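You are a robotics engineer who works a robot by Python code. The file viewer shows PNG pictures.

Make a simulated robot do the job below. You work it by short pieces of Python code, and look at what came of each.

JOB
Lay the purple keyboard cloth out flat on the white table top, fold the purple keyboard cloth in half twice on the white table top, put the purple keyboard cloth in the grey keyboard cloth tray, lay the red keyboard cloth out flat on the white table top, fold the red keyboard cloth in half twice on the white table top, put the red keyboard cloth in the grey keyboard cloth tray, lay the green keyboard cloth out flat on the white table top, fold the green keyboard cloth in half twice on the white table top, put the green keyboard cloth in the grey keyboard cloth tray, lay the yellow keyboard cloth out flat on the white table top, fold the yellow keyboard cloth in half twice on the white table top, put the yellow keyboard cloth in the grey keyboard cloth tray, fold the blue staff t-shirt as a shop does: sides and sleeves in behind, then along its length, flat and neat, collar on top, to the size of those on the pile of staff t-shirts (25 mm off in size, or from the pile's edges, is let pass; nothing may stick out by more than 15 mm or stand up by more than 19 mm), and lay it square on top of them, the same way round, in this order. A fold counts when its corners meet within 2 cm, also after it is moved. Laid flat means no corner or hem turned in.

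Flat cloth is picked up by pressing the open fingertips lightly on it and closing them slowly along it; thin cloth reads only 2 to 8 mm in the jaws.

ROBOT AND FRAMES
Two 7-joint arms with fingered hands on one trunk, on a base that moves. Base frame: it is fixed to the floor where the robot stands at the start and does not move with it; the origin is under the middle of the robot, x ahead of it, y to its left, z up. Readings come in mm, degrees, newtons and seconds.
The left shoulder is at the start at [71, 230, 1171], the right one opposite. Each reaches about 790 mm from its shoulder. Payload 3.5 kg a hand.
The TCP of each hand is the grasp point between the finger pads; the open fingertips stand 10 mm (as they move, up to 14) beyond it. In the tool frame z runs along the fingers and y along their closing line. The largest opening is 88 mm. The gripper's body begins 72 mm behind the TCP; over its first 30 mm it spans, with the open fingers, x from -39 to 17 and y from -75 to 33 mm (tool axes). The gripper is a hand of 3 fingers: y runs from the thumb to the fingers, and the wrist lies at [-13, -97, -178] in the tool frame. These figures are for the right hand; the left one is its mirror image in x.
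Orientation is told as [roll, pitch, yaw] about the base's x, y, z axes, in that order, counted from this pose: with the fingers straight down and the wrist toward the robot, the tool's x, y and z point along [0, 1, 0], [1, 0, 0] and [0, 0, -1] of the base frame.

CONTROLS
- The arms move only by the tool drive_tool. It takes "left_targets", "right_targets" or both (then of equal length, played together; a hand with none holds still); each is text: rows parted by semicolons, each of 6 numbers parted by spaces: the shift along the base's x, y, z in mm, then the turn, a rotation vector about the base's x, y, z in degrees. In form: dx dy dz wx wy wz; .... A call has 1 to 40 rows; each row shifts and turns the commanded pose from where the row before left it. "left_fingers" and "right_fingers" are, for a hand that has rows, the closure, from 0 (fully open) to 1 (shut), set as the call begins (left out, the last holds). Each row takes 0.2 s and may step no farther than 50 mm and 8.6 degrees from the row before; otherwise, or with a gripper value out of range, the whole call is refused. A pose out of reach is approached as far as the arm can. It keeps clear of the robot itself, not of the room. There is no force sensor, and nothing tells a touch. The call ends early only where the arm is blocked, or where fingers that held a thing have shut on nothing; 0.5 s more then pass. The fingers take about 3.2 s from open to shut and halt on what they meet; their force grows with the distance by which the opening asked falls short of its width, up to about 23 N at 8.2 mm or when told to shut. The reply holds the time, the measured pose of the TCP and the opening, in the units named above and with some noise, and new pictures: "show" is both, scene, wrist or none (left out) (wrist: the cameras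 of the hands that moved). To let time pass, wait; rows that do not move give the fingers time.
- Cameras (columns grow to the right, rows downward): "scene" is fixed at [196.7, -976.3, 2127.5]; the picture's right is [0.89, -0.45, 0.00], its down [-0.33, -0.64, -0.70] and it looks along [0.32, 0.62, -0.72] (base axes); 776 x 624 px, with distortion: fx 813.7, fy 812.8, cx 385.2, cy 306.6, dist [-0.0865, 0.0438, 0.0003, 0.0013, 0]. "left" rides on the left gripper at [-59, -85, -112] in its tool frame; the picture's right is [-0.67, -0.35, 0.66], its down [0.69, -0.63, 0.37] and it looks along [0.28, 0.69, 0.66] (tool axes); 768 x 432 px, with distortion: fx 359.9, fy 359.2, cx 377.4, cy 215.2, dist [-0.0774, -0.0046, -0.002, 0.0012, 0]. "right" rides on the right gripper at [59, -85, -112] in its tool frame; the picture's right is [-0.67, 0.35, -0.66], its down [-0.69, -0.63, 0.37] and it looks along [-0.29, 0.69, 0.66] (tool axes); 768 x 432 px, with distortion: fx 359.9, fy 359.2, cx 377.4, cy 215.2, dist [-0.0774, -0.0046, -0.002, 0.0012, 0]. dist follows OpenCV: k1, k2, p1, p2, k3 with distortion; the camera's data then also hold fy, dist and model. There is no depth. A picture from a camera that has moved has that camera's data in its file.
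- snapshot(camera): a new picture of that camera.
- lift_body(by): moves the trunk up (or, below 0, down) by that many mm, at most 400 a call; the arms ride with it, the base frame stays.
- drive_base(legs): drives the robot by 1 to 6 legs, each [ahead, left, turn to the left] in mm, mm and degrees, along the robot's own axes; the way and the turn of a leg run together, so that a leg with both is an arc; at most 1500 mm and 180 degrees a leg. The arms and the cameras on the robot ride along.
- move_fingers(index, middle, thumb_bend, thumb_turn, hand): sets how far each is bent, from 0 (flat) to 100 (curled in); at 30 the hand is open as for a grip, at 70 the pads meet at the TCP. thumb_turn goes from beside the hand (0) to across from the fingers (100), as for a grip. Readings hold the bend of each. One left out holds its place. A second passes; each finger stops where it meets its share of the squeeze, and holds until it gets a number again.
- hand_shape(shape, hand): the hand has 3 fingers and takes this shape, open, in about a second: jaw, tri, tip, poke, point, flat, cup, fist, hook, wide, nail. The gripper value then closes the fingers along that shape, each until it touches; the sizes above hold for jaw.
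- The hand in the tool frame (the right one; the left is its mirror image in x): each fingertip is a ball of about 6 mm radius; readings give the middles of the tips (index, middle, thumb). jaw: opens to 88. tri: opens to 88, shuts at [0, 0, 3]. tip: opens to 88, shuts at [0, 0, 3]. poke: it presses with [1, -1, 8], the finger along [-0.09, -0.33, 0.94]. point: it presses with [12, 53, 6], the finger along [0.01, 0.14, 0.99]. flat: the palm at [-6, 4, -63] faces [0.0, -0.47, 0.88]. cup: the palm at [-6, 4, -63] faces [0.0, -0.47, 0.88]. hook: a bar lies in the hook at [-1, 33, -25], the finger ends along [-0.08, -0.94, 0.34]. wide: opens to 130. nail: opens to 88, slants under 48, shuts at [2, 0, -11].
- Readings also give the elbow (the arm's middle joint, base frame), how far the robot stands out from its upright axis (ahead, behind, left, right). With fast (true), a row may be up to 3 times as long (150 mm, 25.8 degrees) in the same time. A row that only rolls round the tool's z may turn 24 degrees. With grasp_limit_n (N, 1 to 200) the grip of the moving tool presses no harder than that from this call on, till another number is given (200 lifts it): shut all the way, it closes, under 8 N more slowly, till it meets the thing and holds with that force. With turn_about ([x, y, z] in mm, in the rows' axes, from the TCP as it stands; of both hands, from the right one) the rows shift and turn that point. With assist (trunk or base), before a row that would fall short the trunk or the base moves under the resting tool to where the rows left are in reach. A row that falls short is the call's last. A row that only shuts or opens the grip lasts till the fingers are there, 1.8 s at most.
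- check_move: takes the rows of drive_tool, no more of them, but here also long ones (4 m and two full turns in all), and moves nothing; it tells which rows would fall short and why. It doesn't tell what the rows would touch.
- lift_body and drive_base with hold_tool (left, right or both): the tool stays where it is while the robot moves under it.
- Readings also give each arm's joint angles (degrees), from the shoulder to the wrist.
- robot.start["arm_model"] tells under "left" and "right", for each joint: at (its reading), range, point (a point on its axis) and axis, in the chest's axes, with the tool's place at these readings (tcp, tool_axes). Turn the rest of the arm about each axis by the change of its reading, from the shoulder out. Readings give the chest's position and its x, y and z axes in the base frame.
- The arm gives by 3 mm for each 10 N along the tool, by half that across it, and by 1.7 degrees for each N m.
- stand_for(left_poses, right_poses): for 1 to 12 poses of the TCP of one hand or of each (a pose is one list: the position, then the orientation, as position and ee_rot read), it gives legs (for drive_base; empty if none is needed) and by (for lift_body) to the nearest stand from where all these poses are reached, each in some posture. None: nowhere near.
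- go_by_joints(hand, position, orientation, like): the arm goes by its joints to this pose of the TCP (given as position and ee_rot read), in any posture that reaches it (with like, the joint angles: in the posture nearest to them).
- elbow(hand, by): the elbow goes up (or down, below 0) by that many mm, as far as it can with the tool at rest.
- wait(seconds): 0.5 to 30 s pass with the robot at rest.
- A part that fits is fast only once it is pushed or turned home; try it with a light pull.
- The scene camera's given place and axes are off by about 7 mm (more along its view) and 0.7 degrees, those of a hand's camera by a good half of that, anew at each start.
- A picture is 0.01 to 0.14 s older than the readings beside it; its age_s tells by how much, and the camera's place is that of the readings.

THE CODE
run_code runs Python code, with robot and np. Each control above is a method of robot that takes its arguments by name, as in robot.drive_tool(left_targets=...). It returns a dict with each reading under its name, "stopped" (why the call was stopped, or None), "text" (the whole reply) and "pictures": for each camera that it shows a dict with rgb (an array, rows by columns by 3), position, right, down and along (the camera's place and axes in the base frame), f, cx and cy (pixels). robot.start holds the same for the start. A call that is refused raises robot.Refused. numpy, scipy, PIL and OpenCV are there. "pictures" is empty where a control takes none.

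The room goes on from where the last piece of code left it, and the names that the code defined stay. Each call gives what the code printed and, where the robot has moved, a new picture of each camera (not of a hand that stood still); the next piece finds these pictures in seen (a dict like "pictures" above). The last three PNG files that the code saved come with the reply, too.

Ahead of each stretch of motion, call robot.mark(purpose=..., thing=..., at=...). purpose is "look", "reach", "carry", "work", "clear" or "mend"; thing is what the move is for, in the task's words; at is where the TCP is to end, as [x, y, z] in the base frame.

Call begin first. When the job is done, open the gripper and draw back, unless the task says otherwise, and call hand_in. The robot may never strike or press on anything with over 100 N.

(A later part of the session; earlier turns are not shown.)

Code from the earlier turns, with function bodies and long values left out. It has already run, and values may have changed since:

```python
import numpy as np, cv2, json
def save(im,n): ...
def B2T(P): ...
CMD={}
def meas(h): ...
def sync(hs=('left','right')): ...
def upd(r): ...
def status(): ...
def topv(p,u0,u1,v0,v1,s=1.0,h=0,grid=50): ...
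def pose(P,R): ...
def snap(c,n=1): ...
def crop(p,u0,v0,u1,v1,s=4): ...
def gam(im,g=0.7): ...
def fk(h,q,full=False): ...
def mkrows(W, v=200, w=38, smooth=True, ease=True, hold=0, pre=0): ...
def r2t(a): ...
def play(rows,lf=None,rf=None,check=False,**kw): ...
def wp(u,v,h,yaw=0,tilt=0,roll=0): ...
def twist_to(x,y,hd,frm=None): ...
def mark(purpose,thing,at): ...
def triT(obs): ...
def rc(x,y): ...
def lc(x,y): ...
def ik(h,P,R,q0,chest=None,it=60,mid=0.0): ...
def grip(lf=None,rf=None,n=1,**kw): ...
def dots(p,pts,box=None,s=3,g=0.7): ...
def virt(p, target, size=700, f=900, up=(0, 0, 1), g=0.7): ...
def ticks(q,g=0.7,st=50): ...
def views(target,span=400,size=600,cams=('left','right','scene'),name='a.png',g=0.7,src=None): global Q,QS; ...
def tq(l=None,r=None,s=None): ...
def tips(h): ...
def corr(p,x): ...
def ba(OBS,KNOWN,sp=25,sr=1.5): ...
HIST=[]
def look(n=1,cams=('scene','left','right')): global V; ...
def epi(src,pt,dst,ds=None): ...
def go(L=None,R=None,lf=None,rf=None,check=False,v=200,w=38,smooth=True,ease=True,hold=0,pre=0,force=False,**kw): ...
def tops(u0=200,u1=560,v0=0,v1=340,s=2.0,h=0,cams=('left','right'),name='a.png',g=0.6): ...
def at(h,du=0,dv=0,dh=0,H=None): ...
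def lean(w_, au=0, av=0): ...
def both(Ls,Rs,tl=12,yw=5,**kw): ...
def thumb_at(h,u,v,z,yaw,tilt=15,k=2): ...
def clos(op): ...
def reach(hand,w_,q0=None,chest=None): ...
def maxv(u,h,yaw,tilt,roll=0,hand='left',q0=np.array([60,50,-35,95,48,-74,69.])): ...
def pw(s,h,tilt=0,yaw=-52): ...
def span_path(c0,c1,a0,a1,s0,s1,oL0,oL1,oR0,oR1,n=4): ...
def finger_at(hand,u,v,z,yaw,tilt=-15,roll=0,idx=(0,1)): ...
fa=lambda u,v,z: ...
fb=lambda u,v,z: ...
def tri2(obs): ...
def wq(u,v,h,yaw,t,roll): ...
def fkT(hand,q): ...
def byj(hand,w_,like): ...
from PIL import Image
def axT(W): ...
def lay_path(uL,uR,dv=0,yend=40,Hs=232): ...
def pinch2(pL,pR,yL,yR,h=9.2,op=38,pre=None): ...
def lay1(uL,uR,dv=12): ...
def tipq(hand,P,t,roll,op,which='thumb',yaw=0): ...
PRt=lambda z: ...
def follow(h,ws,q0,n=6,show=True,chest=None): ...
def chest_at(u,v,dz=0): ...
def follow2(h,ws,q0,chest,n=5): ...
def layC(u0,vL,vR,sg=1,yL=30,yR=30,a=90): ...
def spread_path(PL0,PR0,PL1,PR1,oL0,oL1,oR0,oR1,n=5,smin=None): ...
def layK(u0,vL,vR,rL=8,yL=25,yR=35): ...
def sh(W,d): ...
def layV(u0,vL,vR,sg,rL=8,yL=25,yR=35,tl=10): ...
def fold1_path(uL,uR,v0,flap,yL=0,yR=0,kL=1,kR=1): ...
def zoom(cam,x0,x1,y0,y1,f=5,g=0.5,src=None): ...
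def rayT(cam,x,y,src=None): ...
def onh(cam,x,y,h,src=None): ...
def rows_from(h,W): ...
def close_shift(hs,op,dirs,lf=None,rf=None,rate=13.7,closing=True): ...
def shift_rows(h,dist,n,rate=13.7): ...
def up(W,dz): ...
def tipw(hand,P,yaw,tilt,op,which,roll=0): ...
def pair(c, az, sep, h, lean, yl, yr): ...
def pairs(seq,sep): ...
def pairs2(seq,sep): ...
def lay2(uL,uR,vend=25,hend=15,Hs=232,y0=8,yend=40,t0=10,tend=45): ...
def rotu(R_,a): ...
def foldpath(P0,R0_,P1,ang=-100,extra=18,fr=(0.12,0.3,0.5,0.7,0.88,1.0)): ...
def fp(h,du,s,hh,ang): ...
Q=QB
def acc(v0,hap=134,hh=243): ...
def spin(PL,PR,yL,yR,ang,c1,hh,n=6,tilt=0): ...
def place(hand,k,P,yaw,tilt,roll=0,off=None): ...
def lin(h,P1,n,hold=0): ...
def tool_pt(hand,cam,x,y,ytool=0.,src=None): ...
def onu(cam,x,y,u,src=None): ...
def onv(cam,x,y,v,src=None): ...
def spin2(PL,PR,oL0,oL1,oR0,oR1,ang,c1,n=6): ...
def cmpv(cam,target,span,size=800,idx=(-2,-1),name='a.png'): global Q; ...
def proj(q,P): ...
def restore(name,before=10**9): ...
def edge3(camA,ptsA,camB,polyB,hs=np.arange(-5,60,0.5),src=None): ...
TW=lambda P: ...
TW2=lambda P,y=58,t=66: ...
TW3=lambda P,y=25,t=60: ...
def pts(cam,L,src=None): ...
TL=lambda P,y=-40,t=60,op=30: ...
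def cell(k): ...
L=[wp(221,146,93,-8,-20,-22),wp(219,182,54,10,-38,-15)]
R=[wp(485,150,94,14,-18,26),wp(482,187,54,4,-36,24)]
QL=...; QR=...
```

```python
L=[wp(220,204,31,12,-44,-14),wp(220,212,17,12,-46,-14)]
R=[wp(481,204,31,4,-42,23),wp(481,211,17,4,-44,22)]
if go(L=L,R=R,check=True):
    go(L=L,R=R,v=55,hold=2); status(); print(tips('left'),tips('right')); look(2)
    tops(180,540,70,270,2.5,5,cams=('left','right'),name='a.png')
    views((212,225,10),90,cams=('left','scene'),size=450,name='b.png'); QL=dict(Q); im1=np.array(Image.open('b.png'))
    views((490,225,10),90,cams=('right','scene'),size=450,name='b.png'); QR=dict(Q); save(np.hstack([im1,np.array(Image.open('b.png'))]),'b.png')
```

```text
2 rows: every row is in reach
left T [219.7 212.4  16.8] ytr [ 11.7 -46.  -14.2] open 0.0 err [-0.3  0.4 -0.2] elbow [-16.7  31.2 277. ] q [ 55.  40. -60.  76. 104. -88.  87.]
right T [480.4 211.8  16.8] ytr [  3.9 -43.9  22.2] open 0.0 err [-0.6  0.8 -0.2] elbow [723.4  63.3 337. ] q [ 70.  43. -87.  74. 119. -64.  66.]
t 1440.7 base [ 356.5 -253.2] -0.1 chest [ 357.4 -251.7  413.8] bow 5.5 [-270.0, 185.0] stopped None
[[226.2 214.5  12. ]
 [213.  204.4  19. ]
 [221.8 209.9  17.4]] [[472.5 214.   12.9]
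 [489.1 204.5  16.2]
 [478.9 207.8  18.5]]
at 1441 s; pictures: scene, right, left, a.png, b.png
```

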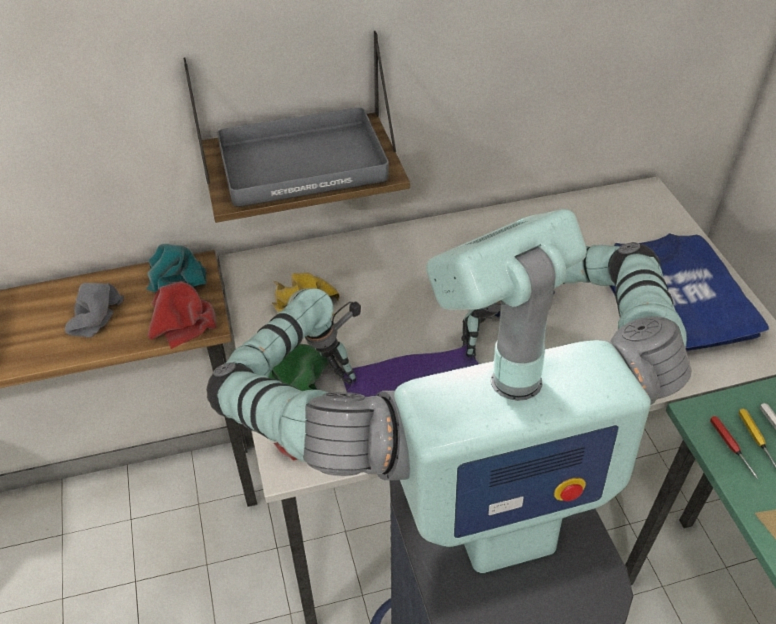

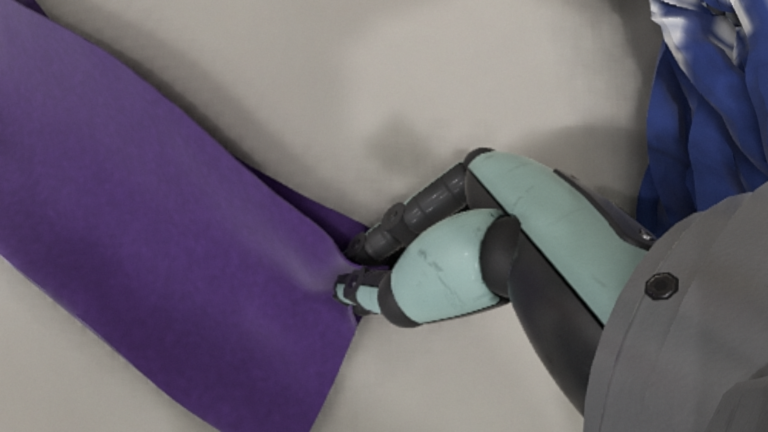

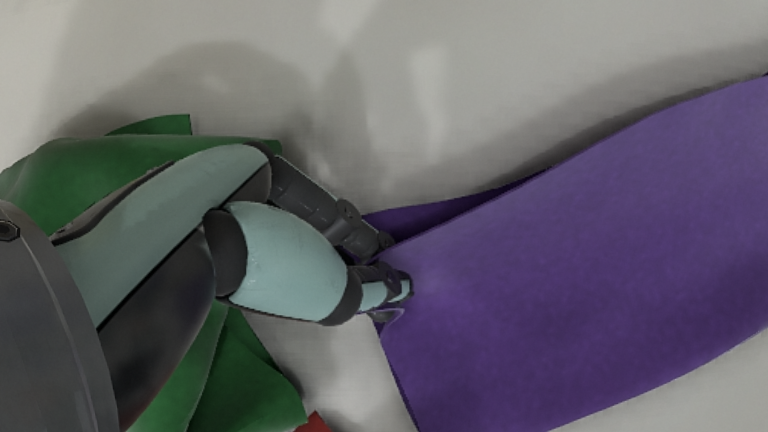

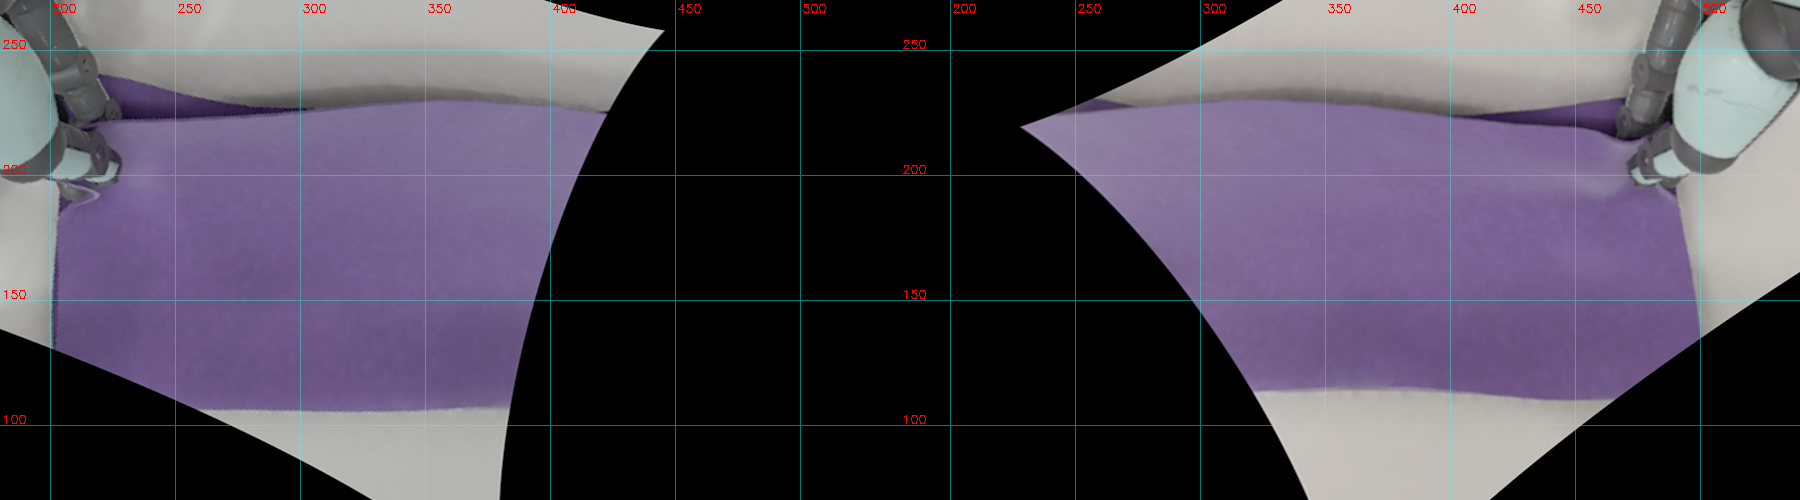

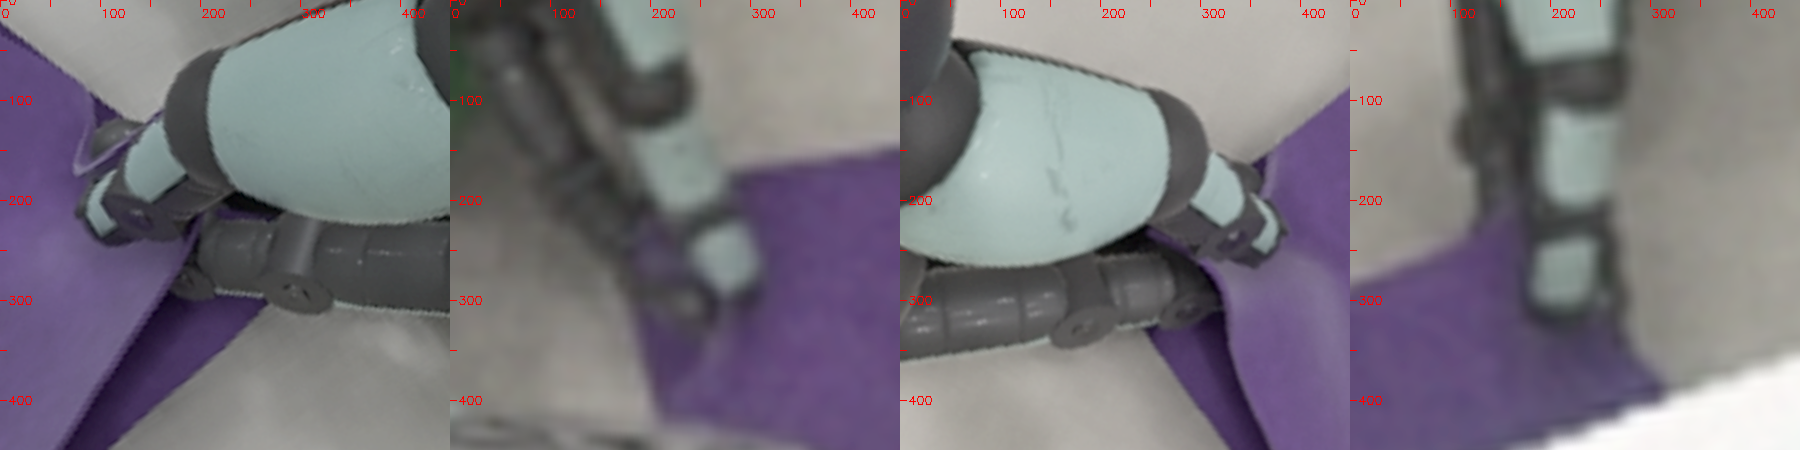

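```python
go(L=at('left',-1,4,-1),R=at('right',1,2,-1),v=25)
mark('clear','purple keyboard cloth',(192,262,55))
upd(robot.move_fingers(hand='left',index=70,middle=70,thumb_bend=48)); upd(robot.move_fingers(hand='right',index=70,middle=70,thumb_bend=48))
L=[at('left',-7,14,1),at('left',-15,32,10),at('left',-15,42,40)]
R=[at('right',7,14,1),at('right',17,32,10),at('right',17,40,40)]
go(L=L,R=R,v=50,hold=2); status(); look(2)
tops(180,540,70,270,2.5,3,cams=('left','right'),name='a.png')
views((212,228,5),90,cams=('left','scene'),size=450,name='b.png'); QL=dict(Q); im1=np.array(Image.open('b.png'))
views((490,228,5),90,cams=('right','scene'),size=450,name='b.png'); QR=dict(Q); save(np.hstack([im1,np.array(Image.open('b.png'))]),'b.png')
```

```text
left T [203.9 258.6  55.3] ytr [ 11.8 -46.  -14.1] open 22.2 err [-0.1  0.6 -0.7] elbow [ -1.6  51.8 301. ] q [ 61.  39. -58.  66. 110. -94.  82.]
right T [499.  254.   55.4] ytr [  3.8 -43.9  22.2] open 22.6 err [ 0.   1.  -0.6] elbow [716.4  72.  352. ] q [ 73.  43. -84.  66. 126. -74.  61.]
t 1445.9 base [ 356.5 -253.2] -0.1 chest [ 357.4 -251.3  413.7] bow 5.5 [-270.0, 185.0] stopped None
at 1446 s; pictures: scene, right, left, a.png, b.png
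```

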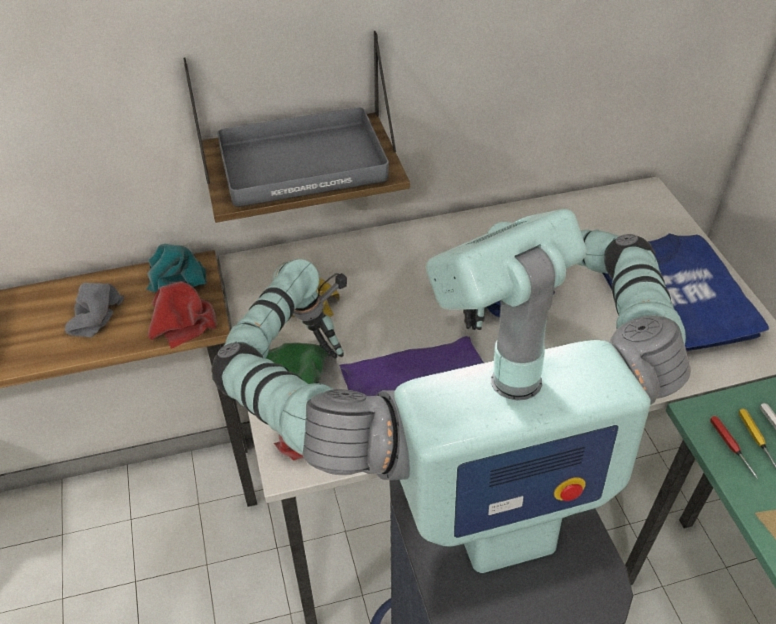

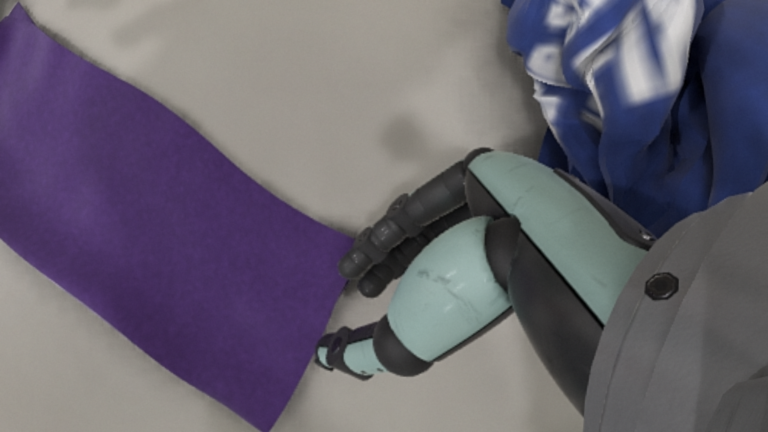

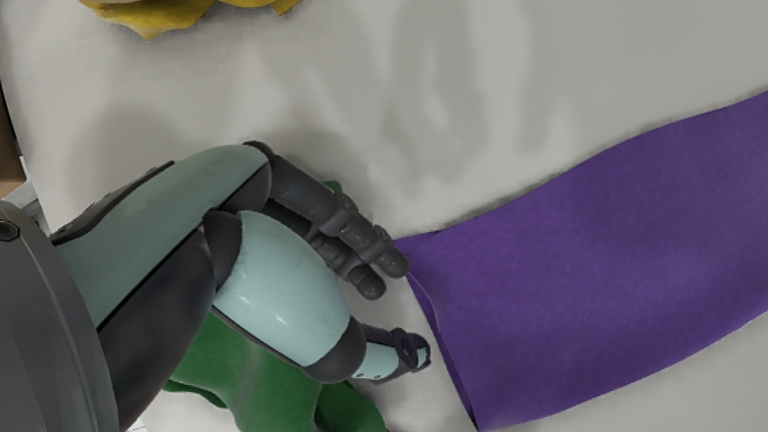

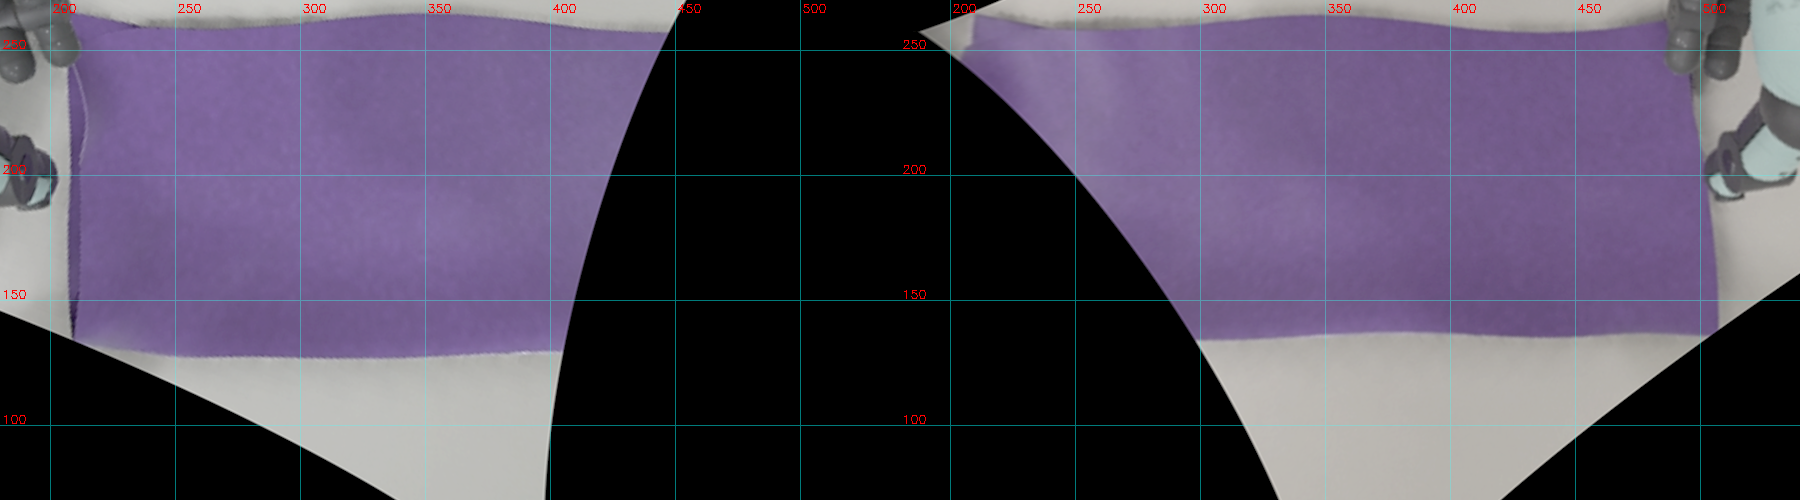

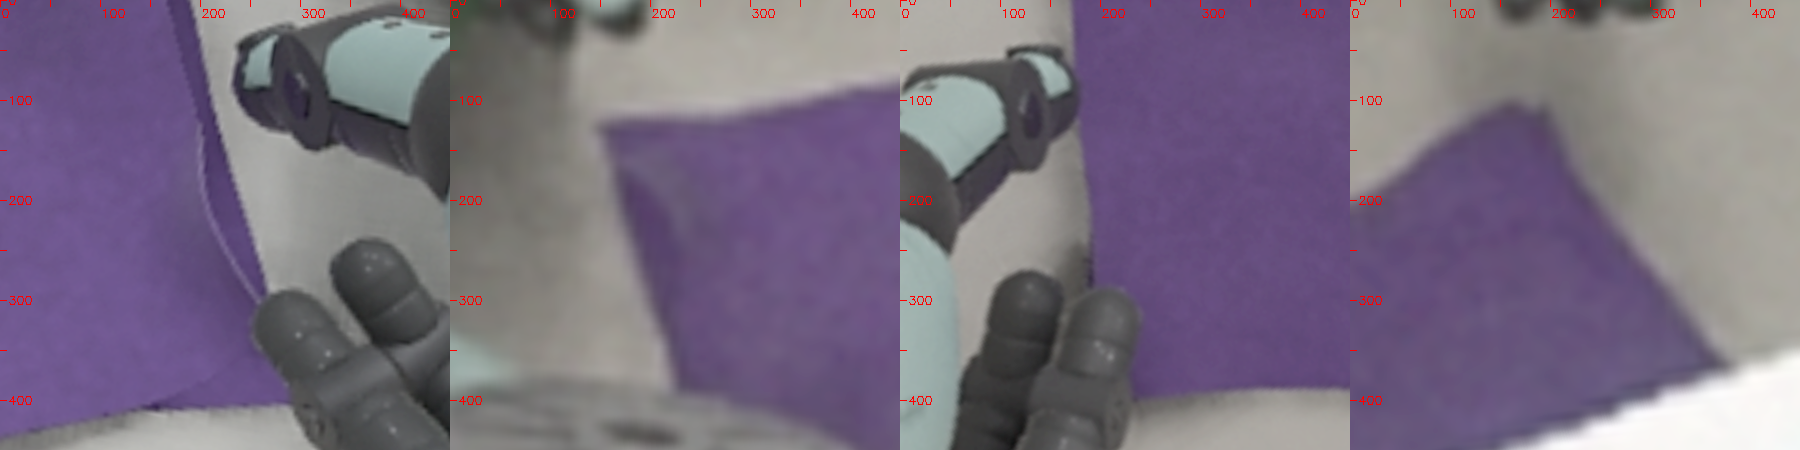

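```python
mark('work','purple keyboard cloth',(224,224,9))
L=[wp(215,245,60,-25,-22,-6),wp(224,224,28,-65,3,0),wp(224,224,9.6,-65,3,0)]
R=[wp(485,235,65,0,-22,12),wp(455,198,45,-5,0,0),wp(455,198,24,-5,3,0)]
if go(L=L,R=R,check=True):
    go(L=L,R=R,lf=clos(8),rf=clos(8),v=[120,90,40],hold=2); print(tips('left'))
    go(L=[at('left',2,0,14),wp(250,200,24,-68,3,0)],v=60,hold=1); status(); look(2)
    tops(180,540,90,290,2.5,3,cams=('left','right'),name='a.png')
    views((212,245,5),90,cams=('left','right','scene'),size=550,name='b.png')
```

```text
15 rows: every row is in reach
[[234.3 224.5  10.2]
 [229.8 237.1  10.6]
 [214.2 220.6   8.7]]
left T [250.2 201.4  23.3] ytr [-67.9   3.    0. ] open 7.2 err [ 0.2  1.4 -0.7] elbow [-55.5 -27.9 241. ] q [ 40.  45. -52.  97.  84. -55.  -9.]
right T [455.2 199.3  23.2] ytr [-5.2  2.8 -0.1] open 8.1 err [ 0.2  1.3 -0.8] elbow [705.8  73.9 344. ] q [  74.   40. -101.  109.   48.  -87.  140.]
t 1452.9 base [ 356.5 -253.2] -0.1 chest [ 357.1 -252.4  414. ] bow 5.4 [-270.0, 185.0] stopped None
at 1453 s; pictures: scene, right, left, a.png, b.png
```

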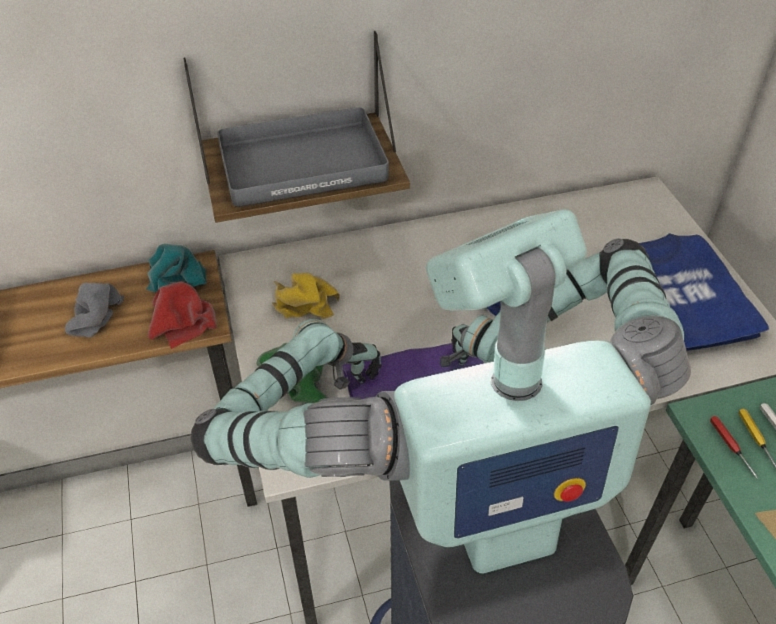

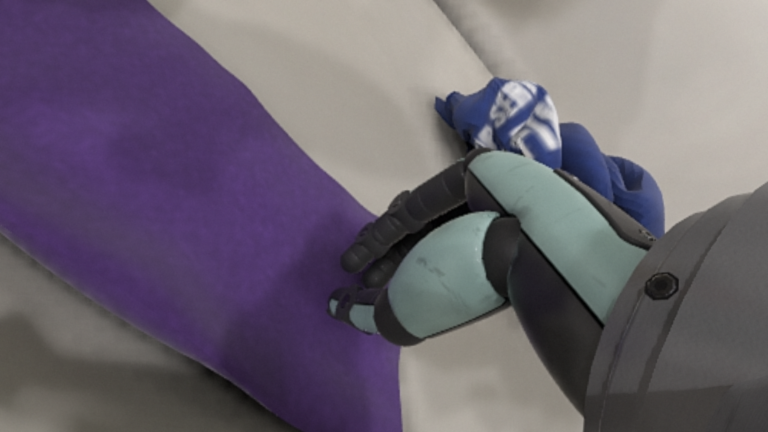

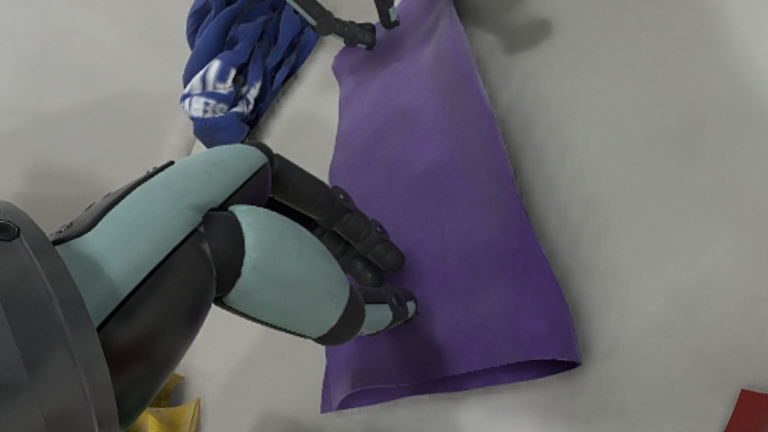

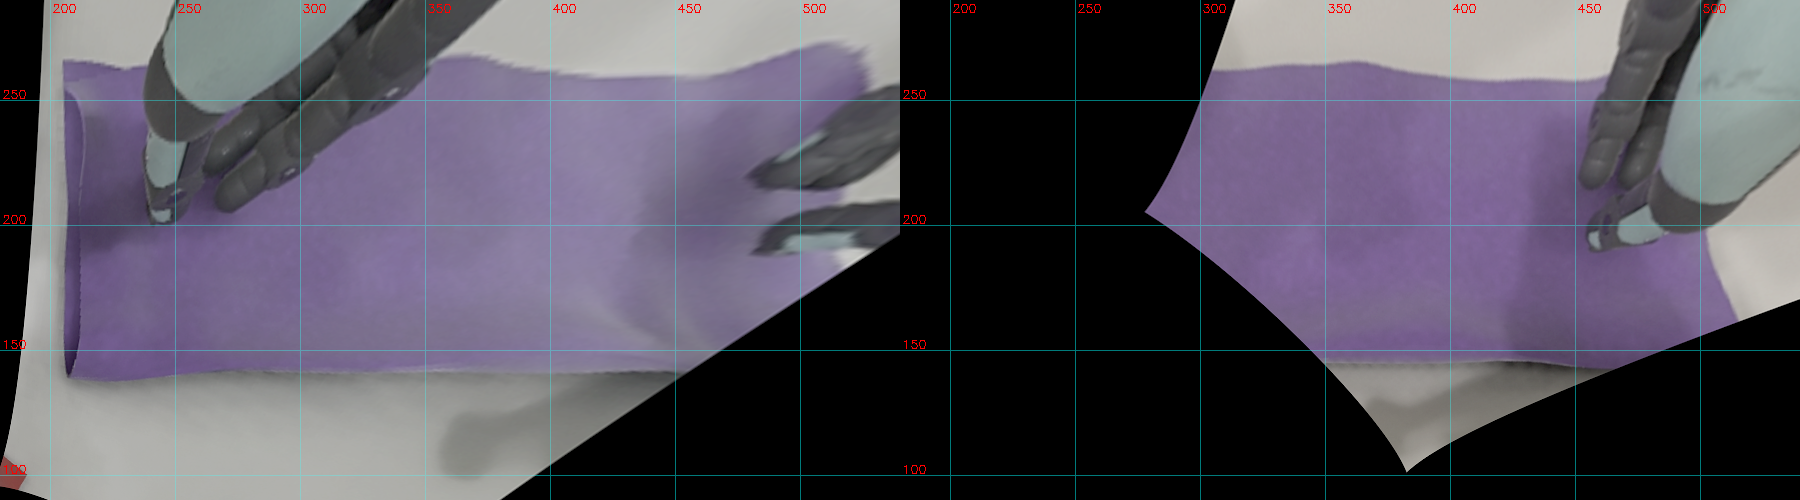

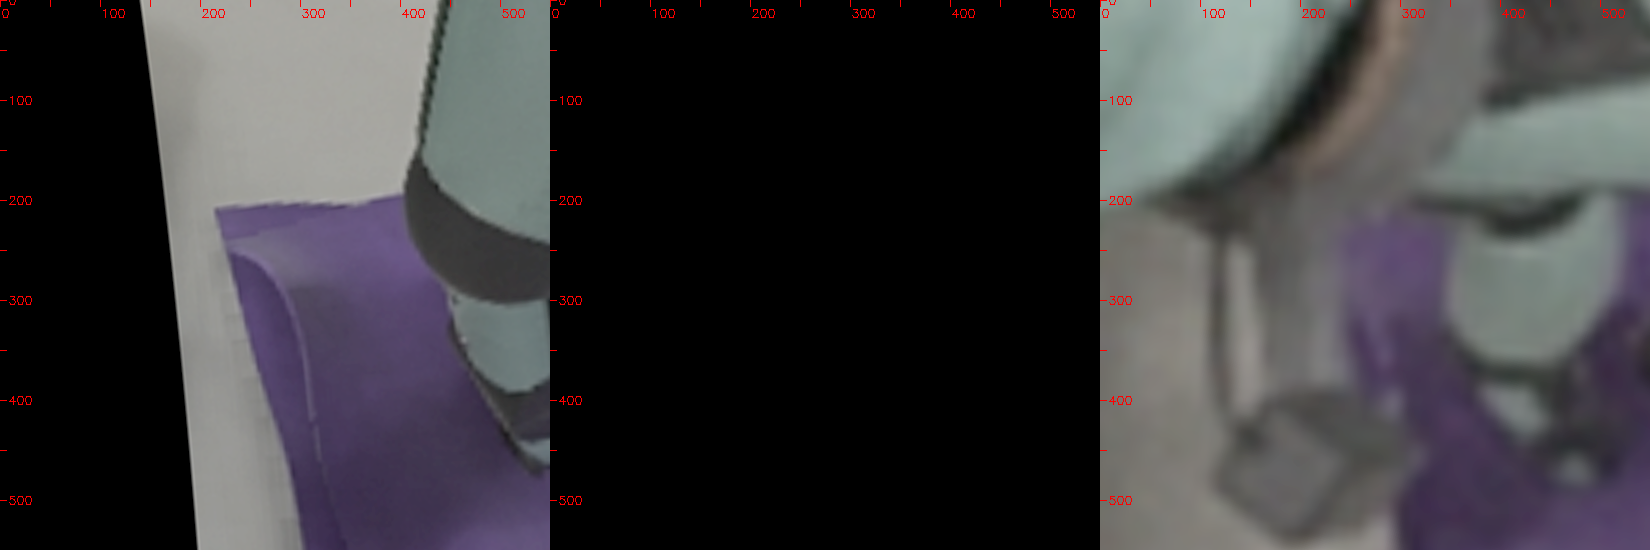

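```python
go(R=wp(452,198,24,-30,3,0),w=35)
upd(robot.drive_base(legs=[[-118,0,0]],hold_tool='both')); sync(); status()
L,R=spin((250,200),(452,198),-68,-30,89.5,(360,103),9.6,tilt=3)
if go(L=L,R=R,check=True):
    mark('work','purple keyboard cloth',(360,103,10))
    go(L=L[0],R=R[0],v=35,hold=1); print(tips('left'),tips('right'))
    go(L=L[1:],R=R[1:],v=90,w=26,hold=1); status(); look(2)
    tops(240,480,-70,290,2.2,3,cams=('left','right','scene'),name='a.png')
```

```text
left T [250.9 200.1  22.9] ytr [-68.   3.   0.] open 7.2 err [0. 0. 0.] elbow [ 21.5 -83.4 255. ] q [ 53.  31. -48.  61. 101. -60. -32.]
right T [453.2 197.9  22.7] ytr [-29.9   2.9  -0.1] open 8.1 err [0. 0. 0.] elbow [633.7 -31.1 328. ] q [ 75.  26. -92.  74.  64. -88. 138.]
t 1457.5 base [ 359.1 -373.7] -0.1 chest [ 357.  -370.9  413.4] bow 5.5 [-269.0, 185.0] stopped None
14 rows: every row is in reach
[[260.7 198.2   9.6]
 [256.9 211.   10. ]
 [240.4 196.6   9.2]] [[452.  208.4   8.1]
 [465.4 201.    9.2]
 [446.9 188.3   9. ]]
left T [358.7   1.   11.9] ytr [21.4  2.8  0.2] open 6.6 err [ 0.6 -1.   2.3] elbow [ 162.7 -270.4  119. ] q [  14.   -4.  -48.  101.    5. -118.  106.]
right T [363.  203.9  13. ] ytr [59.4  3.  -0.1] open 5.4 err [ 1.1 -0.1  3.4] elbow [542.  -17.5 399. ] q [  97.   11. -148.   55.   54.   22.   64.]
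t 1462.9 base [ 359.2 -373.5] -0.1 chest [ 357.8 -373.8  413.9] bow 5.3 [-269.0, 185.0] stopped None
at 1463 s; pictures: scene, right, left, a.png
```

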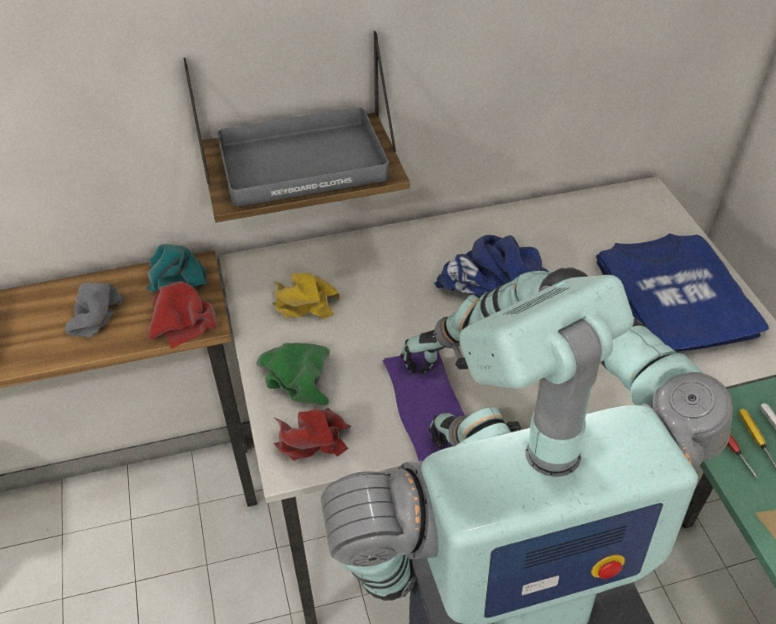

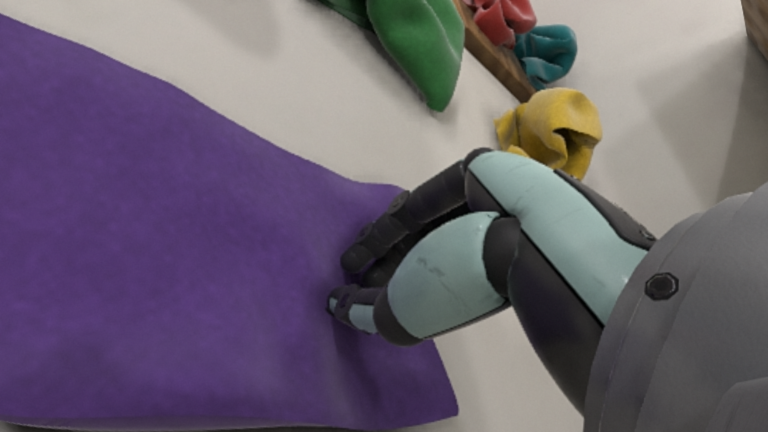

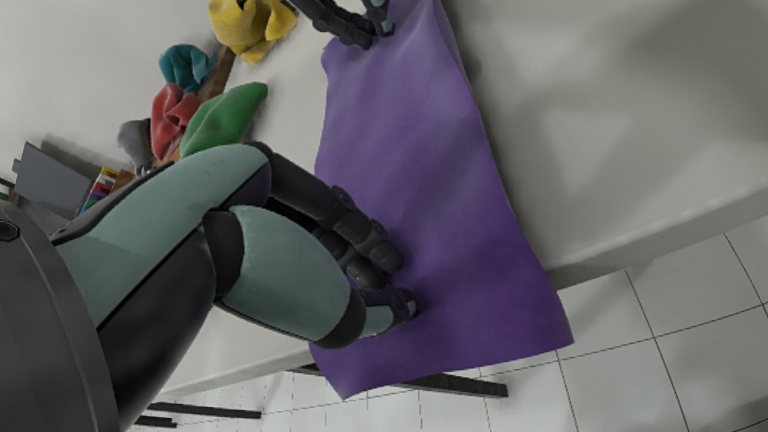

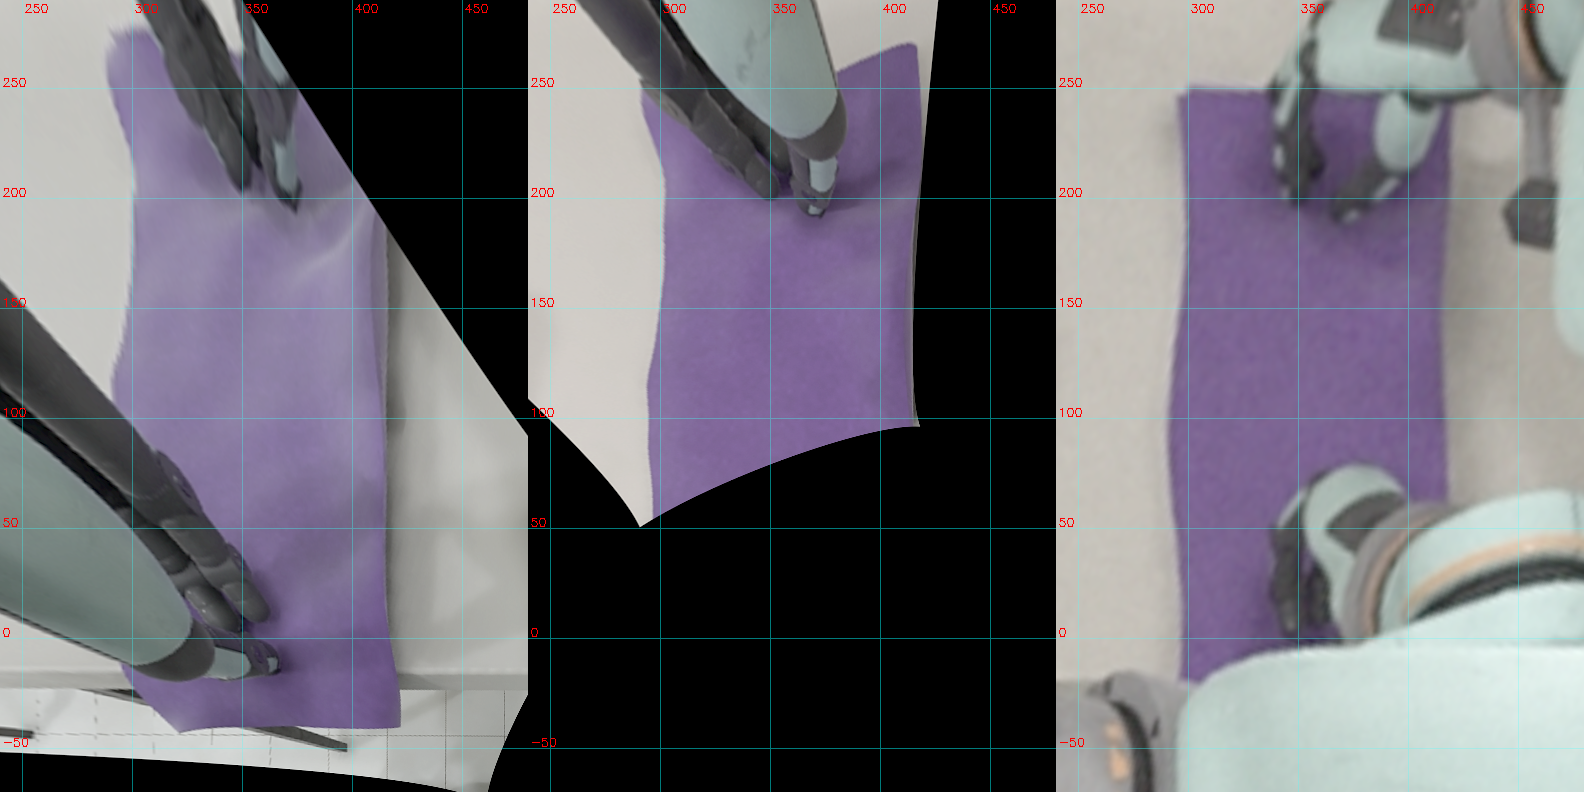

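```python
L=[at('left',0,0,28),wp(330,-2,72,5,15,0),wp(280,-15,60,-25,42,0),wp(258,-24,24,-40,58,0),wp(256,-24,4,-40,60,0)]
R=[at('right',0,0,28),wp(400,130,80,58,15,0),wp(455,20,68,48,42,0),wp(462,-24,24,40,58,0),wp(464,-24,4,40,60,0)]
mark('reach','purple keyboard cloth',(360,-20,0))
if go(L=L,R=R,check=True):
    go(L=L[:1],R=R[:1],v=70)
    go(L=L[1:],R=R[1:],lf=clos(50),rf=clos(50),v=[150,150,110,60],hold=1); status(); look(2)
    views((310,-35,-5),130,600,cams=('left','right'),name='a.png'); QL=dict(Q)
    views((410,-35,-5),130,600,cams=('left','right'),name='b.png'); QR=dict(Q)
```

```text
14 rows: every row is in reach
left T [256.4 -25.4   5.1] ytr [-40.4  60.1   0.3] open 50.0 err [ 0.4 -1.4  1.1] elbow [ -81.7 -215.3  215. ] q [ 29.  49. -92.  98. -84. -71. 164.]
right T [463.8 -26.    4.9] ytr [40.3 60.1 -0.4] open 49.9 err [-0.2 -2.   0.9] elbow [ 700.4 -413.5  137. ] q [-14.  22. -25.  96. -30.  37.  21.]
t 1468.4 base [ 359.2 -373.5] -0.1 chest [ 357.4 -374.6  413.5] bow 5.3 [-269.0, 185.0] stopped None
at 1468 s; pictures: scene, right, left, a.png, b.png
```

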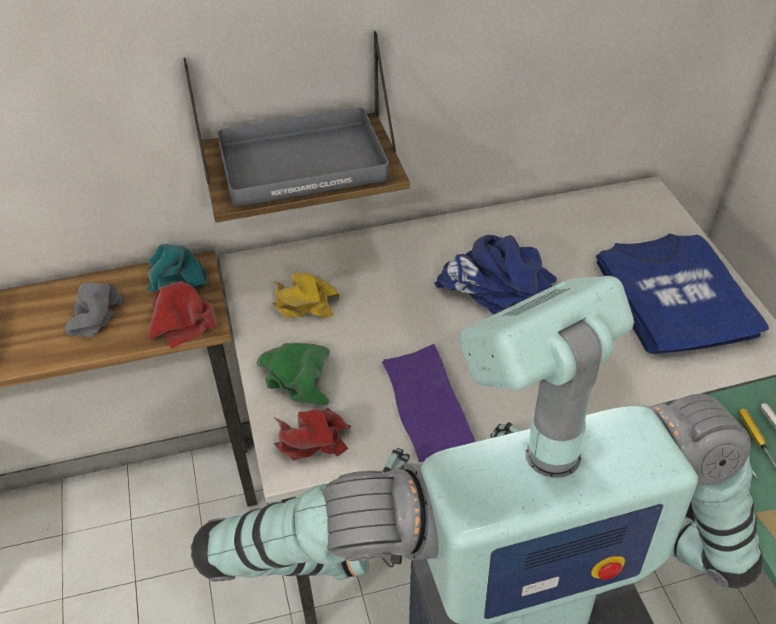

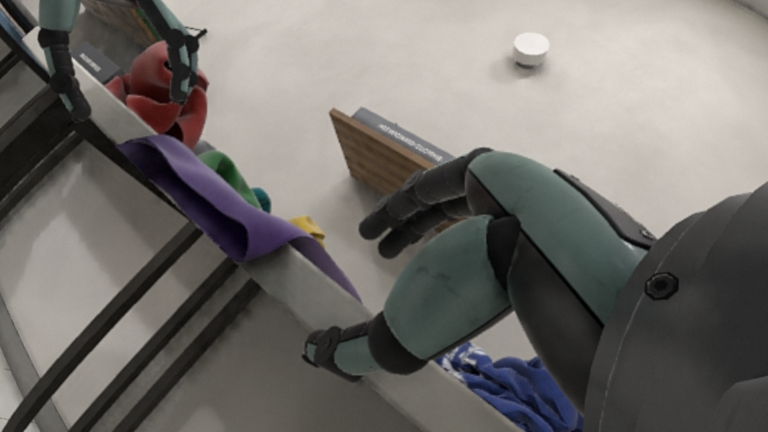

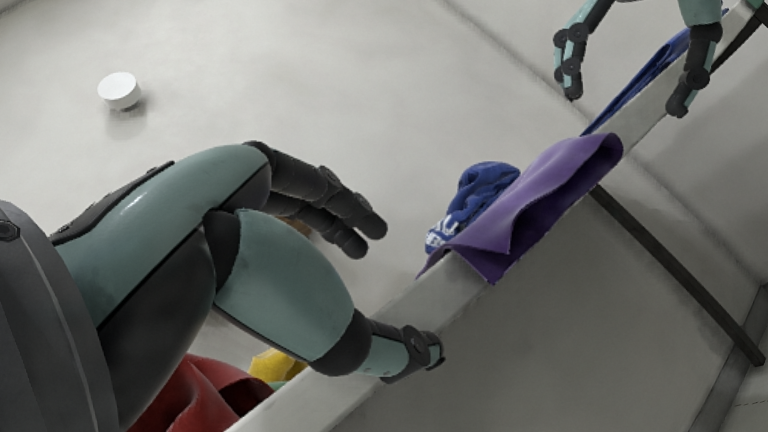

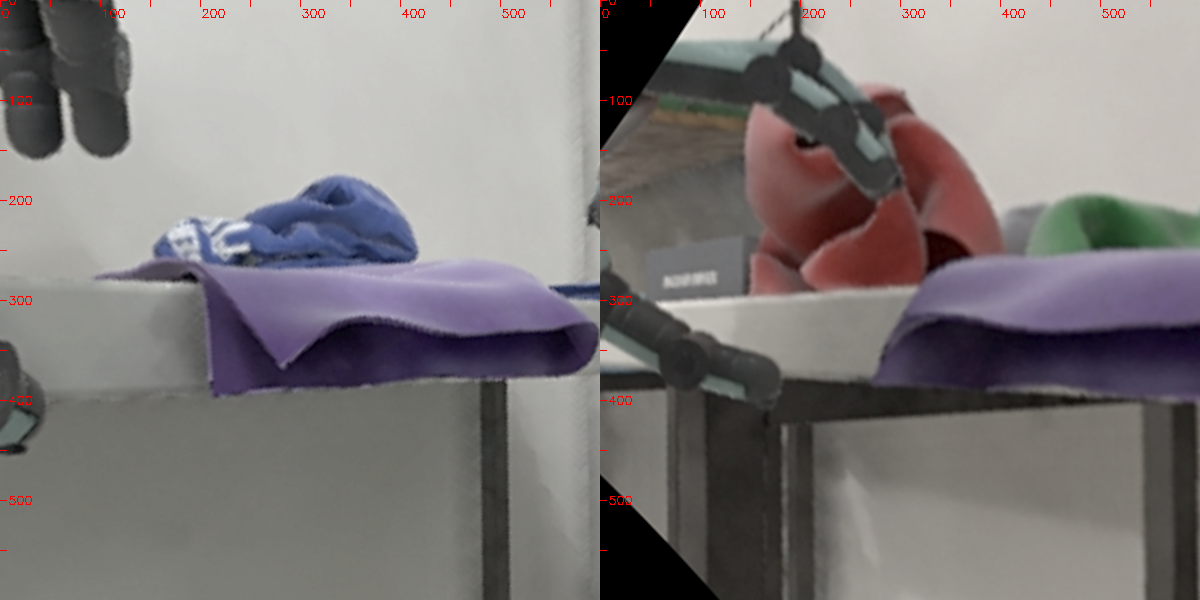

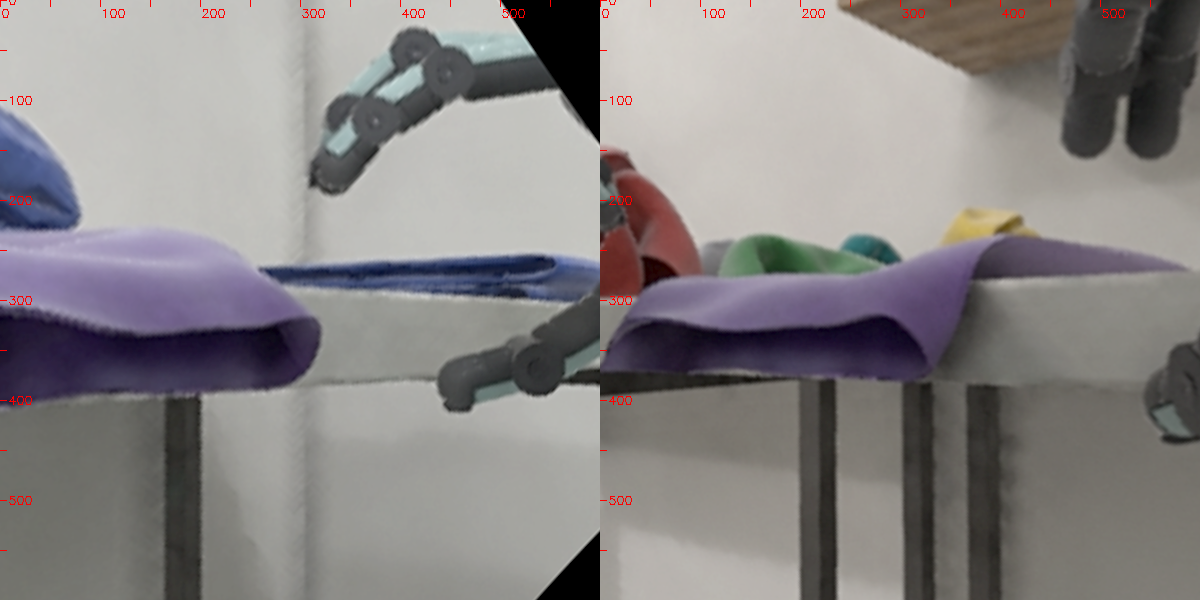

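```python
print('bottom',triT([(QL['left'],213,397),(QL['right'],272,385)]))
print('top',[onv('left',282,368,v_,QL).round(1) for v_ in (-30,-36,-42)],[onv('right',278,368,v_,QL).round(1) for v_ in (-30,-36,-42)])
print('crease',triT([(QR['left'],300,378),(QR['right'],328,376)]),triT([(QR['left'],316,322),(QR['right'],290,316)]))
print(tips('left'),tips('right'))
tops(240,480,-70,290,2.2,3,cams=('scene',),name='a.png')
```

```text
bottom (array([291.4, -30.1, -24.9]), [0.6, 0.6])
top [array([308.7, -30. , -19.8]), array([304.6, -36. , -19.5]), array([300.6, -42. , -19.3])] [array([293.8, -30. , -20.3]), array([302.9, -36. , -19.9]), array([312. , -42. , -19.5])]
crease (array([414.9, -31.5, -21.8]), [0.3, 0.3]) (array([410.3, -39. ,  -9.2]), [0.6, 0.6])
[[271.6 -14.5  30.3]
 [261.   -5.8  30.8]
 [248.1 -36.  -23.7]] [[448.4 -15.4  30.3]
 [459.3  -6.1  29.9]
 [472.7 -37.3 -23.5]]
at 1468 s; pictures: a.png
```

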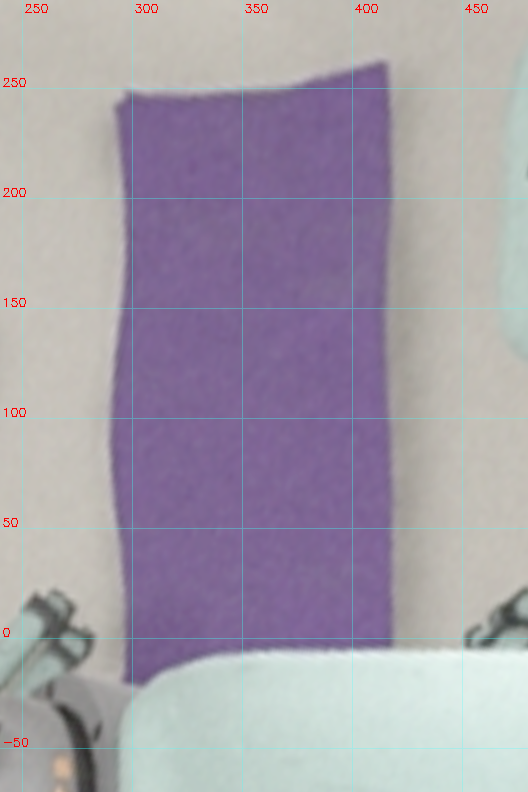

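```python
def scoop(uLg,uRg,uLs=None,uRs=None,vv=-15,hh=-8):
    a=B2T(CMD['left'][0])[0]; b=B2T(CMD['right'][0])[0]
    L=[wp(a+6,vv,hh,-40,60,0),wp(uLg+7,vv,hh,-40,60,0)]; R=[wp(b-6,vv,hh,40,60,0),wp(uRg-7,vv,hh,40,60,0)]
    go(L=L,R=R,v=70,hold=1)
    play({'left':lin('left',(uLg,-23,5),7,5),'right':lin('right',(uRg,-23,5),7,5)},1.0,1.0)
scoop(319,398); status(); print(tips('left'),tips('right')); look(2)
views((315,-30,3),100,600,cams=('left','right'),name='a.png'); QL=dict(Q)
views((400,-30,3),100,600,cams=('left','right'),name='b.png'); QR=dict(Q)
```

```text
left T [320.5 -23.6   8.2] ytr [-40.4  60.3   0.3] open 0.0 err [ 1.5 -0.6  3.2] elbow [ -44.1 -204.3  189. ] q [ 30.  40. -91.  97. -79. -68. 154.]
right T [397.4 -25.8   6.9] ytr [40.3 60.1 -0.3] open 0.0 err [-0.6 -2.8  1.9] elbow [ 660.3 -407.6  124. ] q [-12.  15. -30.  96. -31.  31.  18.]
t 1473.1 base [ 359.2 -373.5] -0.1 chest [ 357.5 -375.4  413.8] bow 5.3 [-269.0, 185.0] stopped None
[[328.8 -22.9  10.1]
 [317.1 -11.7   9.8]
 [320.6 -24.8   0.3]] [[391.7 -27.    7. ]
 [401.6 -14.7   6.9]
 [398.2 -26.3  -1.8]]
at 1473 s; pictures: scene, right, left, a.png, b.png
```

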